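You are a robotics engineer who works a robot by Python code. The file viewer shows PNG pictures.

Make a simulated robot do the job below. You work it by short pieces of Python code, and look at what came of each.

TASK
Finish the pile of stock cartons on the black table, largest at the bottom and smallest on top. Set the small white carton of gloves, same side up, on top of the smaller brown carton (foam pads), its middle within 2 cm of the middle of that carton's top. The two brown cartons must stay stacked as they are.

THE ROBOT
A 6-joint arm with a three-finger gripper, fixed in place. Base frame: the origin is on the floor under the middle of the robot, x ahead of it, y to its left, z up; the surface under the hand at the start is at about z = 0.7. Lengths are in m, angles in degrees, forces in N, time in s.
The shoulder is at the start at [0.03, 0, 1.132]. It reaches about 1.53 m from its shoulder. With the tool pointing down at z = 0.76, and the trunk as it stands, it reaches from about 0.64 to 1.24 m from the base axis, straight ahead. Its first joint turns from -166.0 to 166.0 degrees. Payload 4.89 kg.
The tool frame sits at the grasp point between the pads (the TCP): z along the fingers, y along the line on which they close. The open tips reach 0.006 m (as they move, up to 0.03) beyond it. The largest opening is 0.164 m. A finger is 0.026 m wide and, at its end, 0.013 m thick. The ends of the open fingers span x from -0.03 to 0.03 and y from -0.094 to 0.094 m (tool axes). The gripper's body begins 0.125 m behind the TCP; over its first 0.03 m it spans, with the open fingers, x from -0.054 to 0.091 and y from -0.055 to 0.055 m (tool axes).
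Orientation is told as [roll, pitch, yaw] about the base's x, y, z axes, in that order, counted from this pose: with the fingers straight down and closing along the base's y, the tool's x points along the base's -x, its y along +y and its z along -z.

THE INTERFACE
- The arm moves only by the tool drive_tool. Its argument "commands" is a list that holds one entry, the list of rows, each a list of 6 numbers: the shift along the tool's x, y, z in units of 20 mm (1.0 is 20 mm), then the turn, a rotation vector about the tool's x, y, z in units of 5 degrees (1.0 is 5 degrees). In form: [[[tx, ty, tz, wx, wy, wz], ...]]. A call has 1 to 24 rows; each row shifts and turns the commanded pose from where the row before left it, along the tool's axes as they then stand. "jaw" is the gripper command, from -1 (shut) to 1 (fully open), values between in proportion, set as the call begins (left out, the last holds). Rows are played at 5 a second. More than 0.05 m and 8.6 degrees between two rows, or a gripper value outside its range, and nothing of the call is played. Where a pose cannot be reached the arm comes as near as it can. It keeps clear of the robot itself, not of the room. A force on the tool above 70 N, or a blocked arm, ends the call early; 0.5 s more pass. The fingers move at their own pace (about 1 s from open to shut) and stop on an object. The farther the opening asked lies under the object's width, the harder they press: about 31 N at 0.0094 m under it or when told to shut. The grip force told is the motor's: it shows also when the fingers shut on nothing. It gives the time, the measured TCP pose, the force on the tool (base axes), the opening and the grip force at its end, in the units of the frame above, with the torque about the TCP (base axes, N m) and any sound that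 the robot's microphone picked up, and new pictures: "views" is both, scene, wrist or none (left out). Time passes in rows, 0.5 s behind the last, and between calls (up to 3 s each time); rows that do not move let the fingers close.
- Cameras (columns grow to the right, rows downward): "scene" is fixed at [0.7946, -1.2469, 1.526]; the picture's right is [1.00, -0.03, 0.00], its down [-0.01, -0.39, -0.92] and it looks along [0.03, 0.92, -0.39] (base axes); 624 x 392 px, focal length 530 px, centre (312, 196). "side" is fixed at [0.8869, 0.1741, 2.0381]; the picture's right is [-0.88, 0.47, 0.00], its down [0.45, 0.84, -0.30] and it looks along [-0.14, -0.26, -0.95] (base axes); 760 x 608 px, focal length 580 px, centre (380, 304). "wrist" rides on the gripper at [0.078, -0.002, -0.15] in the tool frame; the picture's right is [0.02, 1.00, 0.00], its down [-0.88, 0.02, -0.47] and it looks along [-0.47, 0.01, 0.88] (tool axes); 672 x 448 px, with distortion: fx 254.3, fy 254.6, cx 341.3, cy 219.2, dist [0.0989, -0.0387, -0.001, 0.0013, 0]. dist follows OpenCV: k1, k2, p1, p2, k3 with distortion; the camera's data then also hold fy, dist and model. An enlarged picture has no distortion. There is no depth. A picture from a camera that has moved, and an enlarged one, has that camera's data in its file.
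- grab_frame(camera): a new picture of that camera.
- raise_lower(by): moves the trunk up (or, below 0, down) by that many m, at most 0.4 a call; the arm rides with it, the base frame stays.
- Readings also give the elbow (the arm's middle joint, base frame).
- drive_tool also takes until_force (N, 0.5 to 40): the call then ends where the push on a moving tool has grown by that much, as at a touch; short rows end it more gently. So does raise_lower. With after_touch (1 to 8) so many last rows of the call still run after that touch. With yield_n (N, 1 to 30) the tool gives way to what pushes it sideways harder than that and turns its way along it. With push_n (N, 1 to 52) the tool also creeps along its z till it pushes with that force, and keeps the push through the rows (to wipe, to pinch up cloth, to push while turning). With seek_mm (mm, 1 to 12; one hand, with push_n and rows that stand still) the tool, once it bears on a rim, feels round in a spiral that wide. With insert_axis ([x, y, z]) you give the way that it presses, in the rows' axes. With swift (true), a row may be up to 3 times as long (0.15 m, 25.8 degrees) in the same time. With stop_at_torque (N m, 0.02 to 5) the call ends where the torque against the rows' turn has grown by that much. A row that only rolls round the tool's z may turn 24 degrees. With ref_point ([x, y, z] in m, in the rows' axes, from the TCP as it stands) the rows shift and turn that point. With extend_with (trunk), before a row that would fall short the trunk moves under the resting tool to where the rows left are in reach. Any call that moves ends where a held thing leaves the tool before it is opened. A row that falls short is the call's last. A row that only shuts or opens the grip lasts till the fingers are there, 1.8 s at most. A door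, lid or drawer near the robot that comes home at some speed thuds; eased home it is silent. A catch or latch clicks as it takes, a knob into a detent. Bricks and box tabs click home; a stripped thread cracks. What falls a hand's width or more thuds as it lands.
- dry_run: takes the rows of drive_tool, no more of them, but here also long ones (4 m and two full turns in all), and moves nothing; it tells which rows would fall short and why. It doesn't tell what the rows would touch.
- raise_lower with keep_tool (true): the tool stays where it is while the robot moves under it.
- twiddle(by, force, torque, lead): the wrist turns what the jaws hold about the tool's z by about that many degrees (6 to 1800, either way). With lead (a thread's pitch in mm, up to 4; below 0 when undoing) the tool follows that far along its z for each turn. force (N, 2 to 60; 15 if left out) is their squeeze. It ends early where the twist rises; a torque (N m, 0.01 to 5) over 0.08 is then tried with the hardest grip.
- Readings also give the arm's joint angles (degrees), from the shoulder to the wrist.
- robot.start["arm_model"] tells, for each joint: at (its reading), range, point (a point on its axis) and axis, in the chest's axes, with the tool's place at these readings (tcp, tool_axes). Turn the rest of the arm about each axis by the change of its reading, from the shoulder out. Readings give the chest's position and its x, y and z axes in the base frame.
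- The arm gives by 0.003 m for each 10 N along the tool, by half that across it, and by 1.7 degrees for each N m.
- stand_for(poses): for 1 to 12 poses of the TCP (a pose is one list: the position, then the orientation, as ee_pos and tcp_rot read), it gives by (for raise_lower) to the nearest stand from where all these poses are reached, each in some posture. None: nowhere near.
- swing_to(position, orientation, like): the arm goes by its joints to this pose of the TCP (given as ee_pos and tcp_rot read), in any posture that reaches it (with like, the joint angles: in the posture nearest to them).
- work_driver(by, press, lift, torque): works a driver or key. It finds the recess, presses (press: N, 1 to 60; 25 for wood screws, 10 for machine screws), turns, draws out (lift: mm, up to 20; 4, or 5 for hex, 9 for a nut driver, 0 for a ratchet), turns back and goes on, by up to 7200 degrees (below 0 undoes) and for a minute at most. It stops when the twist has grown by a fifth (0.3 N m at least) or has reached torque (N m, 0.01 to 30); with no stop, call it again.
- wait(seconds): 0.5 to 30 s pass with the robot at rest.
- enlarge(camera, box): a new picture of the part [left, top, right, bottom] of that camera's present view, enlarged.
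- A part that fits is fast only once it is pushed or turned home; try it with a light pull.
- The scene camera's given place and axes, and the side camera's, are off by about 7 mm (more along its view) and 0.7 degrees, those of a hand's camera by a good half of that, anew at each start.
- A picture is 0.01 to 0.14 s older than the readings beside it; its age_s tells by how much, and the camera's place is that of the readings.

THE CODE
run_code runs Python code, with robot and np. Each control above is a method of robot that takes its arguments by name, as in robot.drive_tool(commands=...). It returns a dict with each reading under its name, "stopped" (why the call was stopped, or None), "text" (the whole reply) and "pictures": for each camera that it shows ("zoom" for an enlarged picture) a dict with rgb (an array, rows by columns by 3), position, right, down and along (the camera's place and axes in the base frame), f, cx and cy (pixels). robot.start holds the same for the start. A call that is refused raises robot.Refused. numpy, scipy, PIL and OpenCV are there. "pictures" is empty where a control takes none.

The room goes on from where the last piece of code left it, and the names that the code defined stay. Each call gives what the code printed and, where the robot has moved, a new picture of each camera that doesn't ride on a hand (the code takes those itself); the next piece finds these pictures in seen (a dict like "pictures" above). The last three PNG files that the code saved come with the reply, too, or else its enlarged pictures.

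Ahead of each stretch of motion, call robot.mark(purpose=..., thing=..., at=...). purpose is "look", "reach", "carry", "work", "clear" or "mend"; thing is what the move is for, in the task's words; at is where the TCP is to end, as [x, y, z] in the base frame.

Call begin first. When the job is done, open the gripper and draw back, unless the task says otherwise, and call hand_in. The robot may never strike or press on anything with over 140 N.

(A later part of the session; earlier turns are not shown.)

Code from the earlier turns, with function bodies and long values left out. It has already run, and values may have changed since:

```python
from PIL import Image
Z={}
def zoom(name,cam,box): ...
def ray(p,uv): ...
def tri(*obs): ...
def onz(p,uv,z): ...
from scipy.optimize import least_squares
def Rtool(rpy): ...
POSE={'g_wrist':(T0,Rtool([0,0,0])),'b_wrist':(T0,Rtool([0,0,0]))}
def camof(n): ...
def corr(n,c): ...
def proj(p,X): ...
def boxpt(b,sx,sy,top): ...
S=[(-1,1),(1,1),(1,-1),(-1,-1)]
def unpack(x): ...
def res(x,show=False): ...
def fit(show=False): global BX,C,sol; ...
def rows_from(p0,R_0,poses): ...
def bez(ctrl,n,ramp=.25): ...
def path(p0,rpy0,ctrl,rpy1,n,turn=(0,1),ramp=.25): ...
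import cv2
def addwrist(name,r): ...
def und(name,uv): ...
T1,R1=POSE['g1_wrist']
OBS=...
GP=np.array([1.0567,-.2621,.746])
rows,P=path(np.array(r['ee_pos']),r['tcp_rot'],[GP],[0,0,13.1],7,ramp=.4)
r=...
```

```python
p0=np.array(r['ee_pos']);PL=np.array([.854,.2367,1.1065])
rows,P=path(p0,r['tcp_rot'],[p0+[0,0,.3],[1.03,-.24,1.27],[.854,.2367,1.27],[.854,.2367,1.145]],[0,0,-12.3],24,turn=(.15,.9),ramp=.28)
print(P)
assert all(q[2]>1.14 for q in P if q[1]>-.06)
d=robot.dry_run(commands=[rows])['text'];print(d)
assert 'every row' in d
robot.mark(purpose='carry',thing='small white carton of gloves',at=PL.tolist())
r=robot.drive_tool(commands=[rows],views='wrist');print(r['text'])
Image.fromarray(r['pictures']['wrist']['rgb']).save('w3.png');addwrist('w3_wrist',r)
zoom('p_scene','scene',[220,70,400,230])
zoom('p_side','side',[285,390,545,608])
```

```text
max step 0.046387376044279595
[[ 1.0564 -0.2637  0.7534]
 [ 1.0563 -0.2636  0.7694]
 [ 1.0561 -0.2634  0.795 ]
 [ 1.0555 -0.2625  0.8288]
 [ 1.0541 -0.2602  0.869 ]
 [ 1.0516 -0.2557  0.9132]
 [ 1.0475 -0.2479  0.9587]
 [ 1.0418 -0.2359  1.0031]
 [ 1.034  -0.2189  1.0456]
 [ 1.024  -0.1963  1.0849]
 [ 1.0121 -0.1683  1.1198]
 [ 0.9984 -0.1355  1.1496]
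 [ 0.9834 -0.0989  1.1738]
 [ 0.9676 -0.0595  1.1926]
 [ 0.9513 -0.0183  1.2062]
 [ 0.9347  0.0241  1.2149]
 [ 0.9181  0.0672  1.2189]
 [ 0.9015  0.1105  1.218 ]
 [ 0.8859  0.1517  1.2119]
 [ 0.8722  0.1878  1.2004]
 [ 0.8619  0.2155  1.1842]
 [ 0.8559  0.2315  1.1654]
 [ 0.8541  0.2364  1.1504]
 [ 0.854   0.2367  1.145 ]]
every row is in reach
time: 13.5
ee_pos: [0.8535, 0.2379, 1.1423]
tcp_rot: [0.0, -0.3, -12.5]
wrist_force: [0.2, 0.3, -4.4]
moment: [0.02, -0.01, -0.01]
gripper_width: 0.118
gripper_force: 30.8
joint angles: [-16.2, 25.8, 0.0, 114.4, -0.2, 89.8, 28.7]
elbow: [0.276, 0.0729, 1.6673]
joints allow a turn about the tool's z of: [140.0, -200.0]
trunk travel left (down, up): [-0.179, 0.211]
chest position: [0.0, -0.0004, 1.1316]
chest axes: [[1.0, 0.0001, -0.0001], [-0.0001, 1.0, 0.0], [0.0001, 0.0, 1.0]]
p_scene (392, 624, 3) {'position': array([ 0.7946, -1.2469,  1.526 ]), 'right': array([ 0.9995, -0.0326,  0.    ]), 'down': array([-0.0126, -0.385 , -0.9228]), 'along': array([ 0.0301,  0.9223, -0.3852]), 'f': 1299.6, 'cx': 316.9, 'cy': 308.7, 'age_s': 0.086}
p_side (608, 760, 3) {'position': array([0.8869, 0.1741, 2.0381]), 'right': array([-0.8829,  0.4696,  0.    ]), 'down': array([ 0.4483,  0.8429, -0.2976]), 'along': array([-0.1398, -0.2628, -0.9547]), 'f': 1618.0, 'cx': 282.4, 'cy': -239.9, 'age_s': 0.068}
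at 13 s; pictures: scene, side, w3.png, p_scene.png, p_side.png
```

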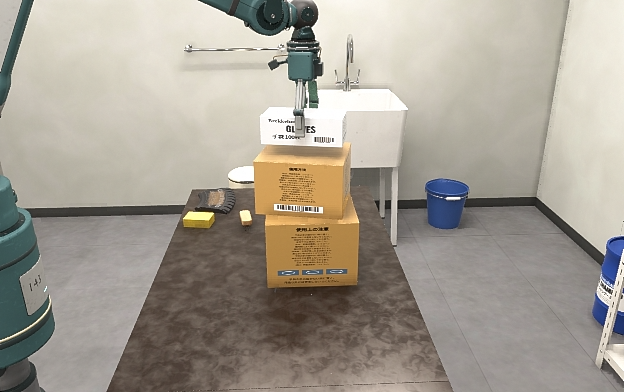

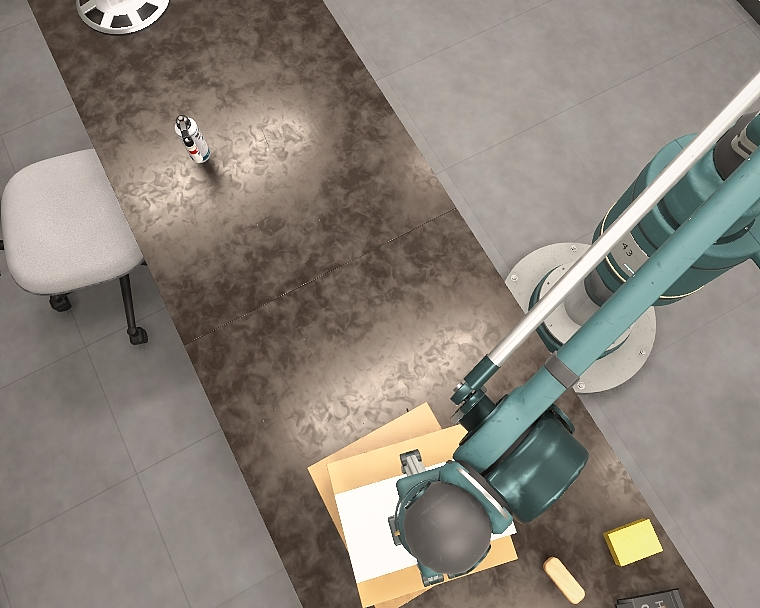

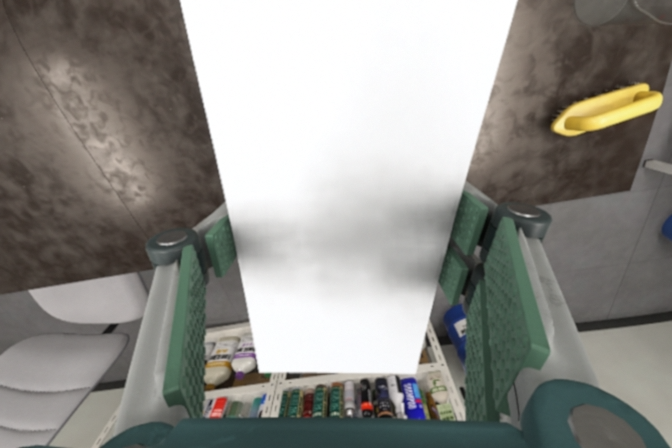

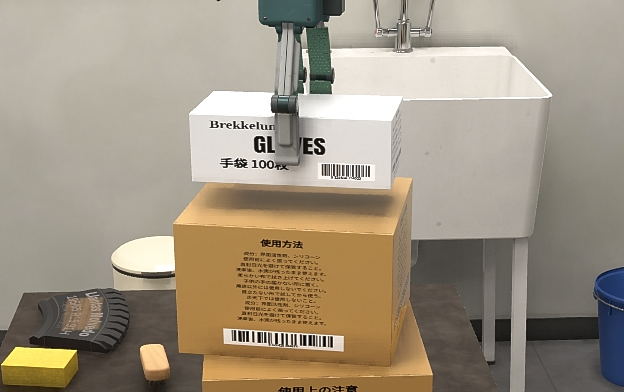

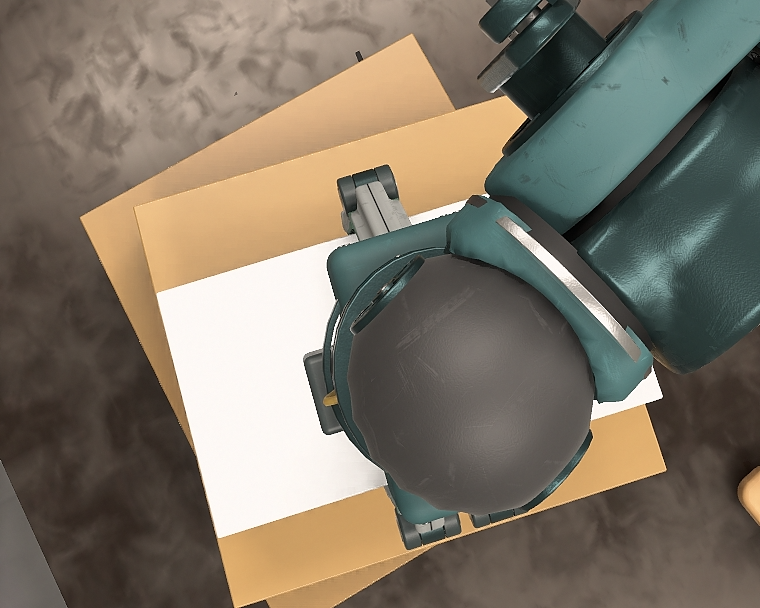

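```python
def fitbox(obs,b,x0):
    def f(x):
        bb=[x[0],x[1],x[2],b[3],b[4],x[3],x[3]-(b[5]-b[6])]
        return np.concatenate([proj(corr(n,C),boxpt(bb,*k))-uv for n,k,uv in obs])
    s=least_squares(f,x0);print(s.x,np.degrees(s.x[2]),'bottom',s.x[3]-(b[5]-b[6]),s.fun.round(1));return s.x
h=fitbox([('p_side',(1,-1,1),(157,293)),('p_side',(1,1,1),(218,538)),('p_side',(-1,1,1),(663,397)),
('p_scene',(-1,-1,1),(190,113)),('p_scene',(1,-1,1),(392,120)),('p_scene',(1,1,1),(403,96)),('p_scene',(-1,1,1),(212,91)),('p_scene',(-1,-1,0),(192,181)),('p_scene',(1,-1,0),(390,189))],BX['G'],[.854,.237,-.21,1.17])
print(np.array(BX['B']))
```

```text
[ 0.854   0.2358 -0.2108  1.174 ] -12.07671313770658 bottom 1.094622960752883 [-1.6 -1.4  1.   1.4  0.1  0.1 -1.1  0.2 -0.5  0.6 -0.7 -0.   1.4 -1.4
 -0.3  0.2  0.2  1. ]
[ 0.854   0.2367 -0.2149  0.2491  0.2185  1.0588  0.9003]
at 13 s; pictures: none, as the robot has not moved
```

```python
robot.mark(purpose='carry',thing='small white carton of gloves',at=PL.tolist())
steps=[5,5,5,5,5,4,3,2,1.5,1.5,1.5,1.5,1.5,1.5,1.5]
r=robot.drive_tool(commands=[[[0,0,s/20,0,0,0] for s in steps]],until_force=4);print(r['text'])
zoom('q_scene','scene',[220,70,400,230])
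```

```text
time: 16.0
ee_pos: [0.8531, 0.2375, 1.1097]
tcp_rot: [0.0, -0.1, -12.4]
wrist_force: [0.0, -0.3, -4.0]
moment: [-0.06, -0.06, -0.01]
gripper_width: 0.118
gripper_force: 30.8
joint angles: [-16.1, 27.3, 0.0, 117.5, 0.0, 89.9, 28.5]
elbow: [0.2905, 0.0756, 1.659]
joints allow a turn about the tool's z of: [140.0, -200.0]
trunk travel left (down, up): [-0.179, 0.211]
chest position: [0.0, -0.0003, 1.1316]
chest axes: [[1.0, 0.0, -0.0001], [0.0, 1.0, -0.0001], [0.0001, 0.0001, 1.0]]
stopped in row 10: the force on the tool changed by as much as was asked; the commanded pose now lies on the row's line, as far along as the tool got
q_scene (392, 624, 3) {'position': array([ 0.7946, -1.2469,  1.526 ]), 'right': array([ 0.9995, -0.0326,  0.    ]), 'down': array([-0.0126, -0.385 , -0.9228]), 'along': array([ 0.0301,  0.9223, -0.3852]), 'f': 1299.6, 'cx': 316.9, 'cy': 308.7, 'age_s': 0.073}
at 16 s; pictures: scene, side, q_scene.png
```

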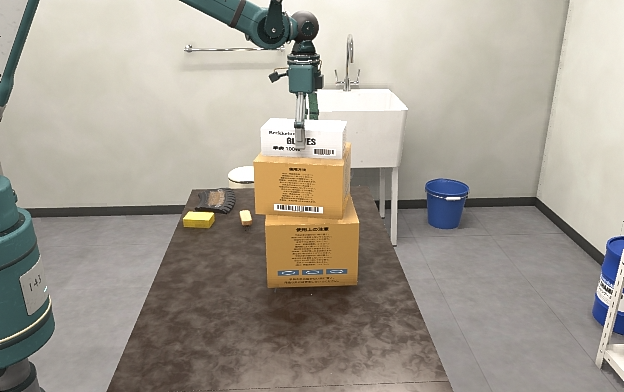

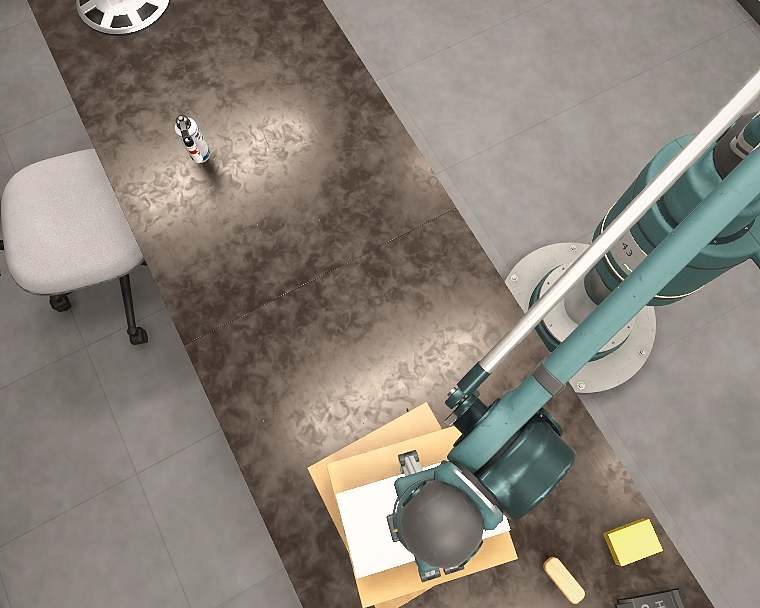

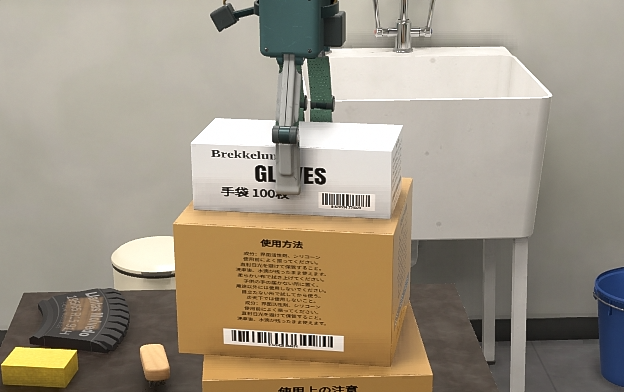

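```python
robot.mark(purpose='carry',thing='small white carton of gloves',at=[.853,.2375,1.1065])
r=robot.drive_tool(commands=[[[0,0,s/20,0,0,0] for s in [1.5,1.2,.8]]]);print(r['text'])
```

```text
time: 16.9
ee_pos: [0.8529, 0.2387, 1.107]
tcp_rot: [0.0, -0.3, -12.5]
wrist_force: [-1.1, 0.5, 1.5]
moment: [-0.84, -0.48, -0.19]
gripper_width: 0.118
gripper_force: 30.9
joint angles: [-16.2, 27.3, 0.0, 117.7, -0.2, 89.8, 28.7]
elbow: [0.2936, 0.0765, 1.6558]
joints allow a turn about the tool's z of: [140.0, -200.0]
trunk travel left (down, up): [-0.179, 0.211]
chest position: [-0.0001, -0.0005, 1.1316]
chest axes: [[1.0, 0.0, 0.0], [0.0, 1.0, 0.0001], [0.0, -0.0001, 1.0]]
at 17 s; pictures: scene, side
```

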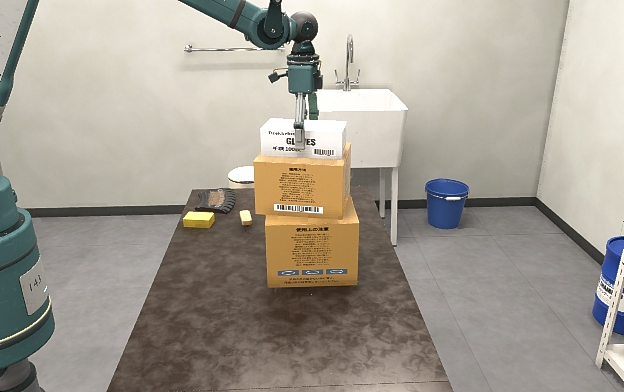

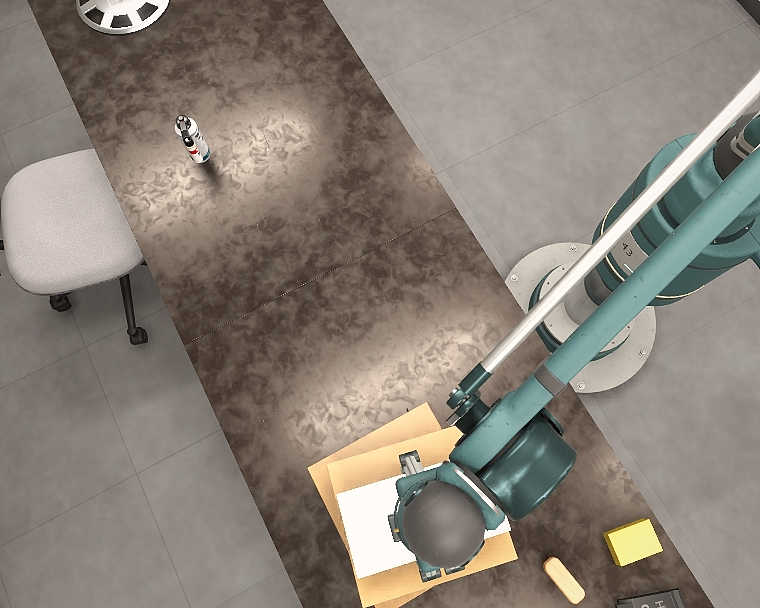

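```python
p0=np.array(r['ee_pos']);E=[.72,.13,1.32]
rows,P=path(p0,r['tcp_rot'],[p0+[0,0,.1],p0+[0,0,.2],E],[0,0,-12.5],12,ramp=.35)
print(P)
rows=[[0]*6]*4+rows
d=robot.dry_run(commands=[rows])['text'];print(d);assert 'every row' in d
robot.mark(purpose='clear',thing='small white carton of gloves',at=E)
r=robot.drive_tool(commands=[rows],jaw=1,views='wrist');print(r['text'])
Image.fromarray(r['pictures']['wrist']['rgb']).save('w4.png');addwrist('w4_wrist',r)
zoom('f_scene','scene',[210,100,420,300])
zoom('f_side','side',[285,390,545,608])
```

```text
max step 0.03527532155507283
[[0.8529 0.2387 1.1136]
 [0.8528 0.2386 1.1324]
 [0.8521 0.2381 1.1608]
 [0.8493 0.2358 1.1947]
 [0.8424 0.2301 1.2288]
 [0.8295 0.2196 1.2598]
 [0.8101 0.2037 1.2846]
 [0.7863 0.1842 1.3017]
 [0.7611 0.1636 1.3121]
 [0.7395 0.146  1.3173]
 [0.7251 0.1341 1.3195]
 [0.72   0.13   1.32  ]]
every row is in reach
time: 22.7
ee_pos: [0.7215, 0.1286, 1.3193]
tcp_rot: [-0.1, 0.1, -12.4]
wrist_force: [0.2, 0.7, -0.3]
moment: [0.01, 0.02, -0.02]
gripper_width: 0.1638
gripper_force: 0.0
joint angles: [-10.6, 6.5, 0.0, 101.1, -0.1, 90.0, 23.1]
elbow: [0.0971, 0.0114, 1.7208]
joints allow a turn about the tool's z of: [150.0, -190.0]
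trunk travel left (down, up): [-0.179, 0.211]
chest position: [-0.0001, -0.0004, 1.1316]
chest axes: [[1.0, 0.0, 0.0], [0.0, 1.0, 0.0], [0.0, 0.0, 1.0]]
f_scene (392, 624, 3) {'position': array([ 0.7946, -1.2469,  1.526 ]), 'right': array([ 0.9995, -0.0326,  0.    ]), 'down': array([-0.0126, -0.385 , -0.9228]), 'along': array([ 0.0301,  0.9223, -0.3852]), 'f': 1039.6, 'cx': 306.1, 'cy': 188.2, 'age_s': 0.091}
f_side (608, 760, 3) {'position': array([0.8869, 0.1741, 2.0381]), 'right': array([-0.8829,  0.4696,  0.    ]), 'down': array([ 0.4483,  0.8429, -0.2976]), 'along': array([-0.1398, -0.2628, -0.9547]), 'f': 1618.0, 'cx': 282.4, 'cy': -239.9, 'age_s': 0.073}
at 23 s; pictures: scene, side, w4.png, f_scene.png, f_side.png
```

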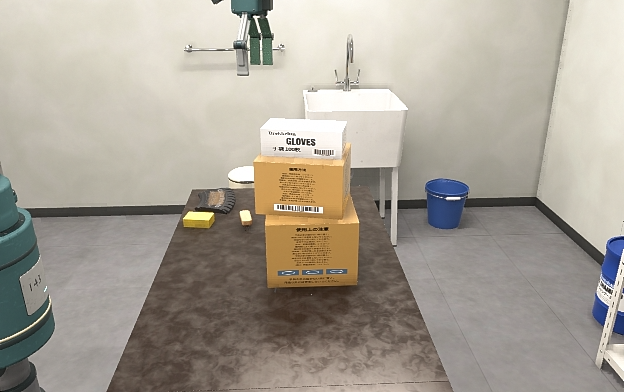

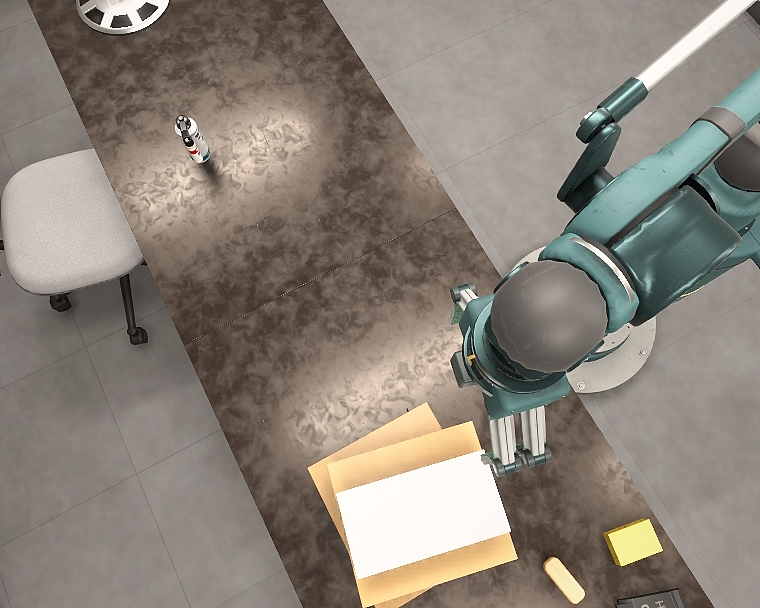

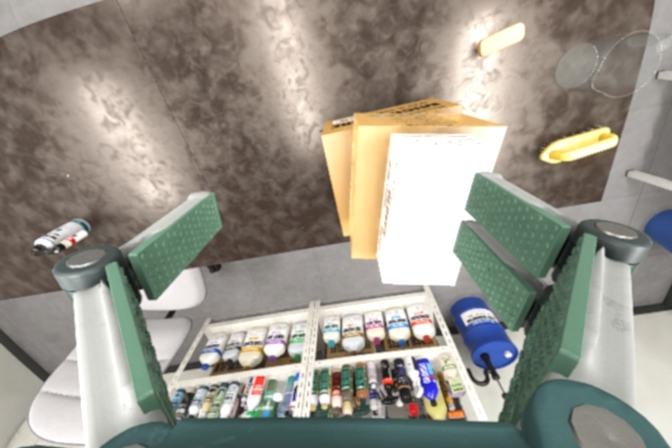

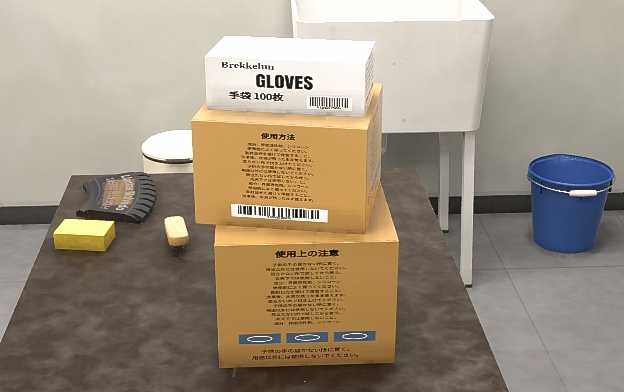

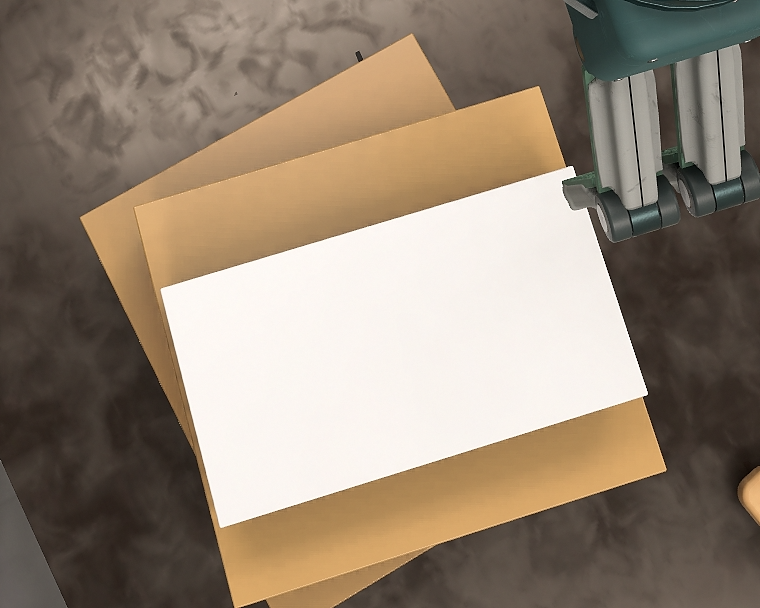

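```python
h=fitbox([('f_side',(1,-1,1),(161,289)),('f_side',(1,1,1),(221,527)),('f_side',(-1,1,1),(648,394)),('f_side',(-1,-1,1),(573,166)),
('f_scene',(-1,-1,1),(205,55)),('f_scene',(1,-1,1),(366,61)),('f_scene',(1,1,1),(375,41)),('f_scene',(-1,1,1),(223,36))],BX['G'],[.854,.237,-.21,1.14])
print('offset mm',(h[:2]-BX['B'][:2])*1000)
```

```text
[ 0.8541  0.2359 -0.2174  1.1398] -12.456175392100636 bottom 1.060463503972023 [-0.1  0.1 -0.4  0.3  0.3 -0.1 -0.1 -0.3 -0.4  0.3 -1.   1.1 -0.9 -0.2
  1.5 -1. ]
offset mm [ 0.088  -0.8029]
at 23 s; pictures: none, as the robot has not moved
```

Request:
hand_in()

```text
Handed in.
```

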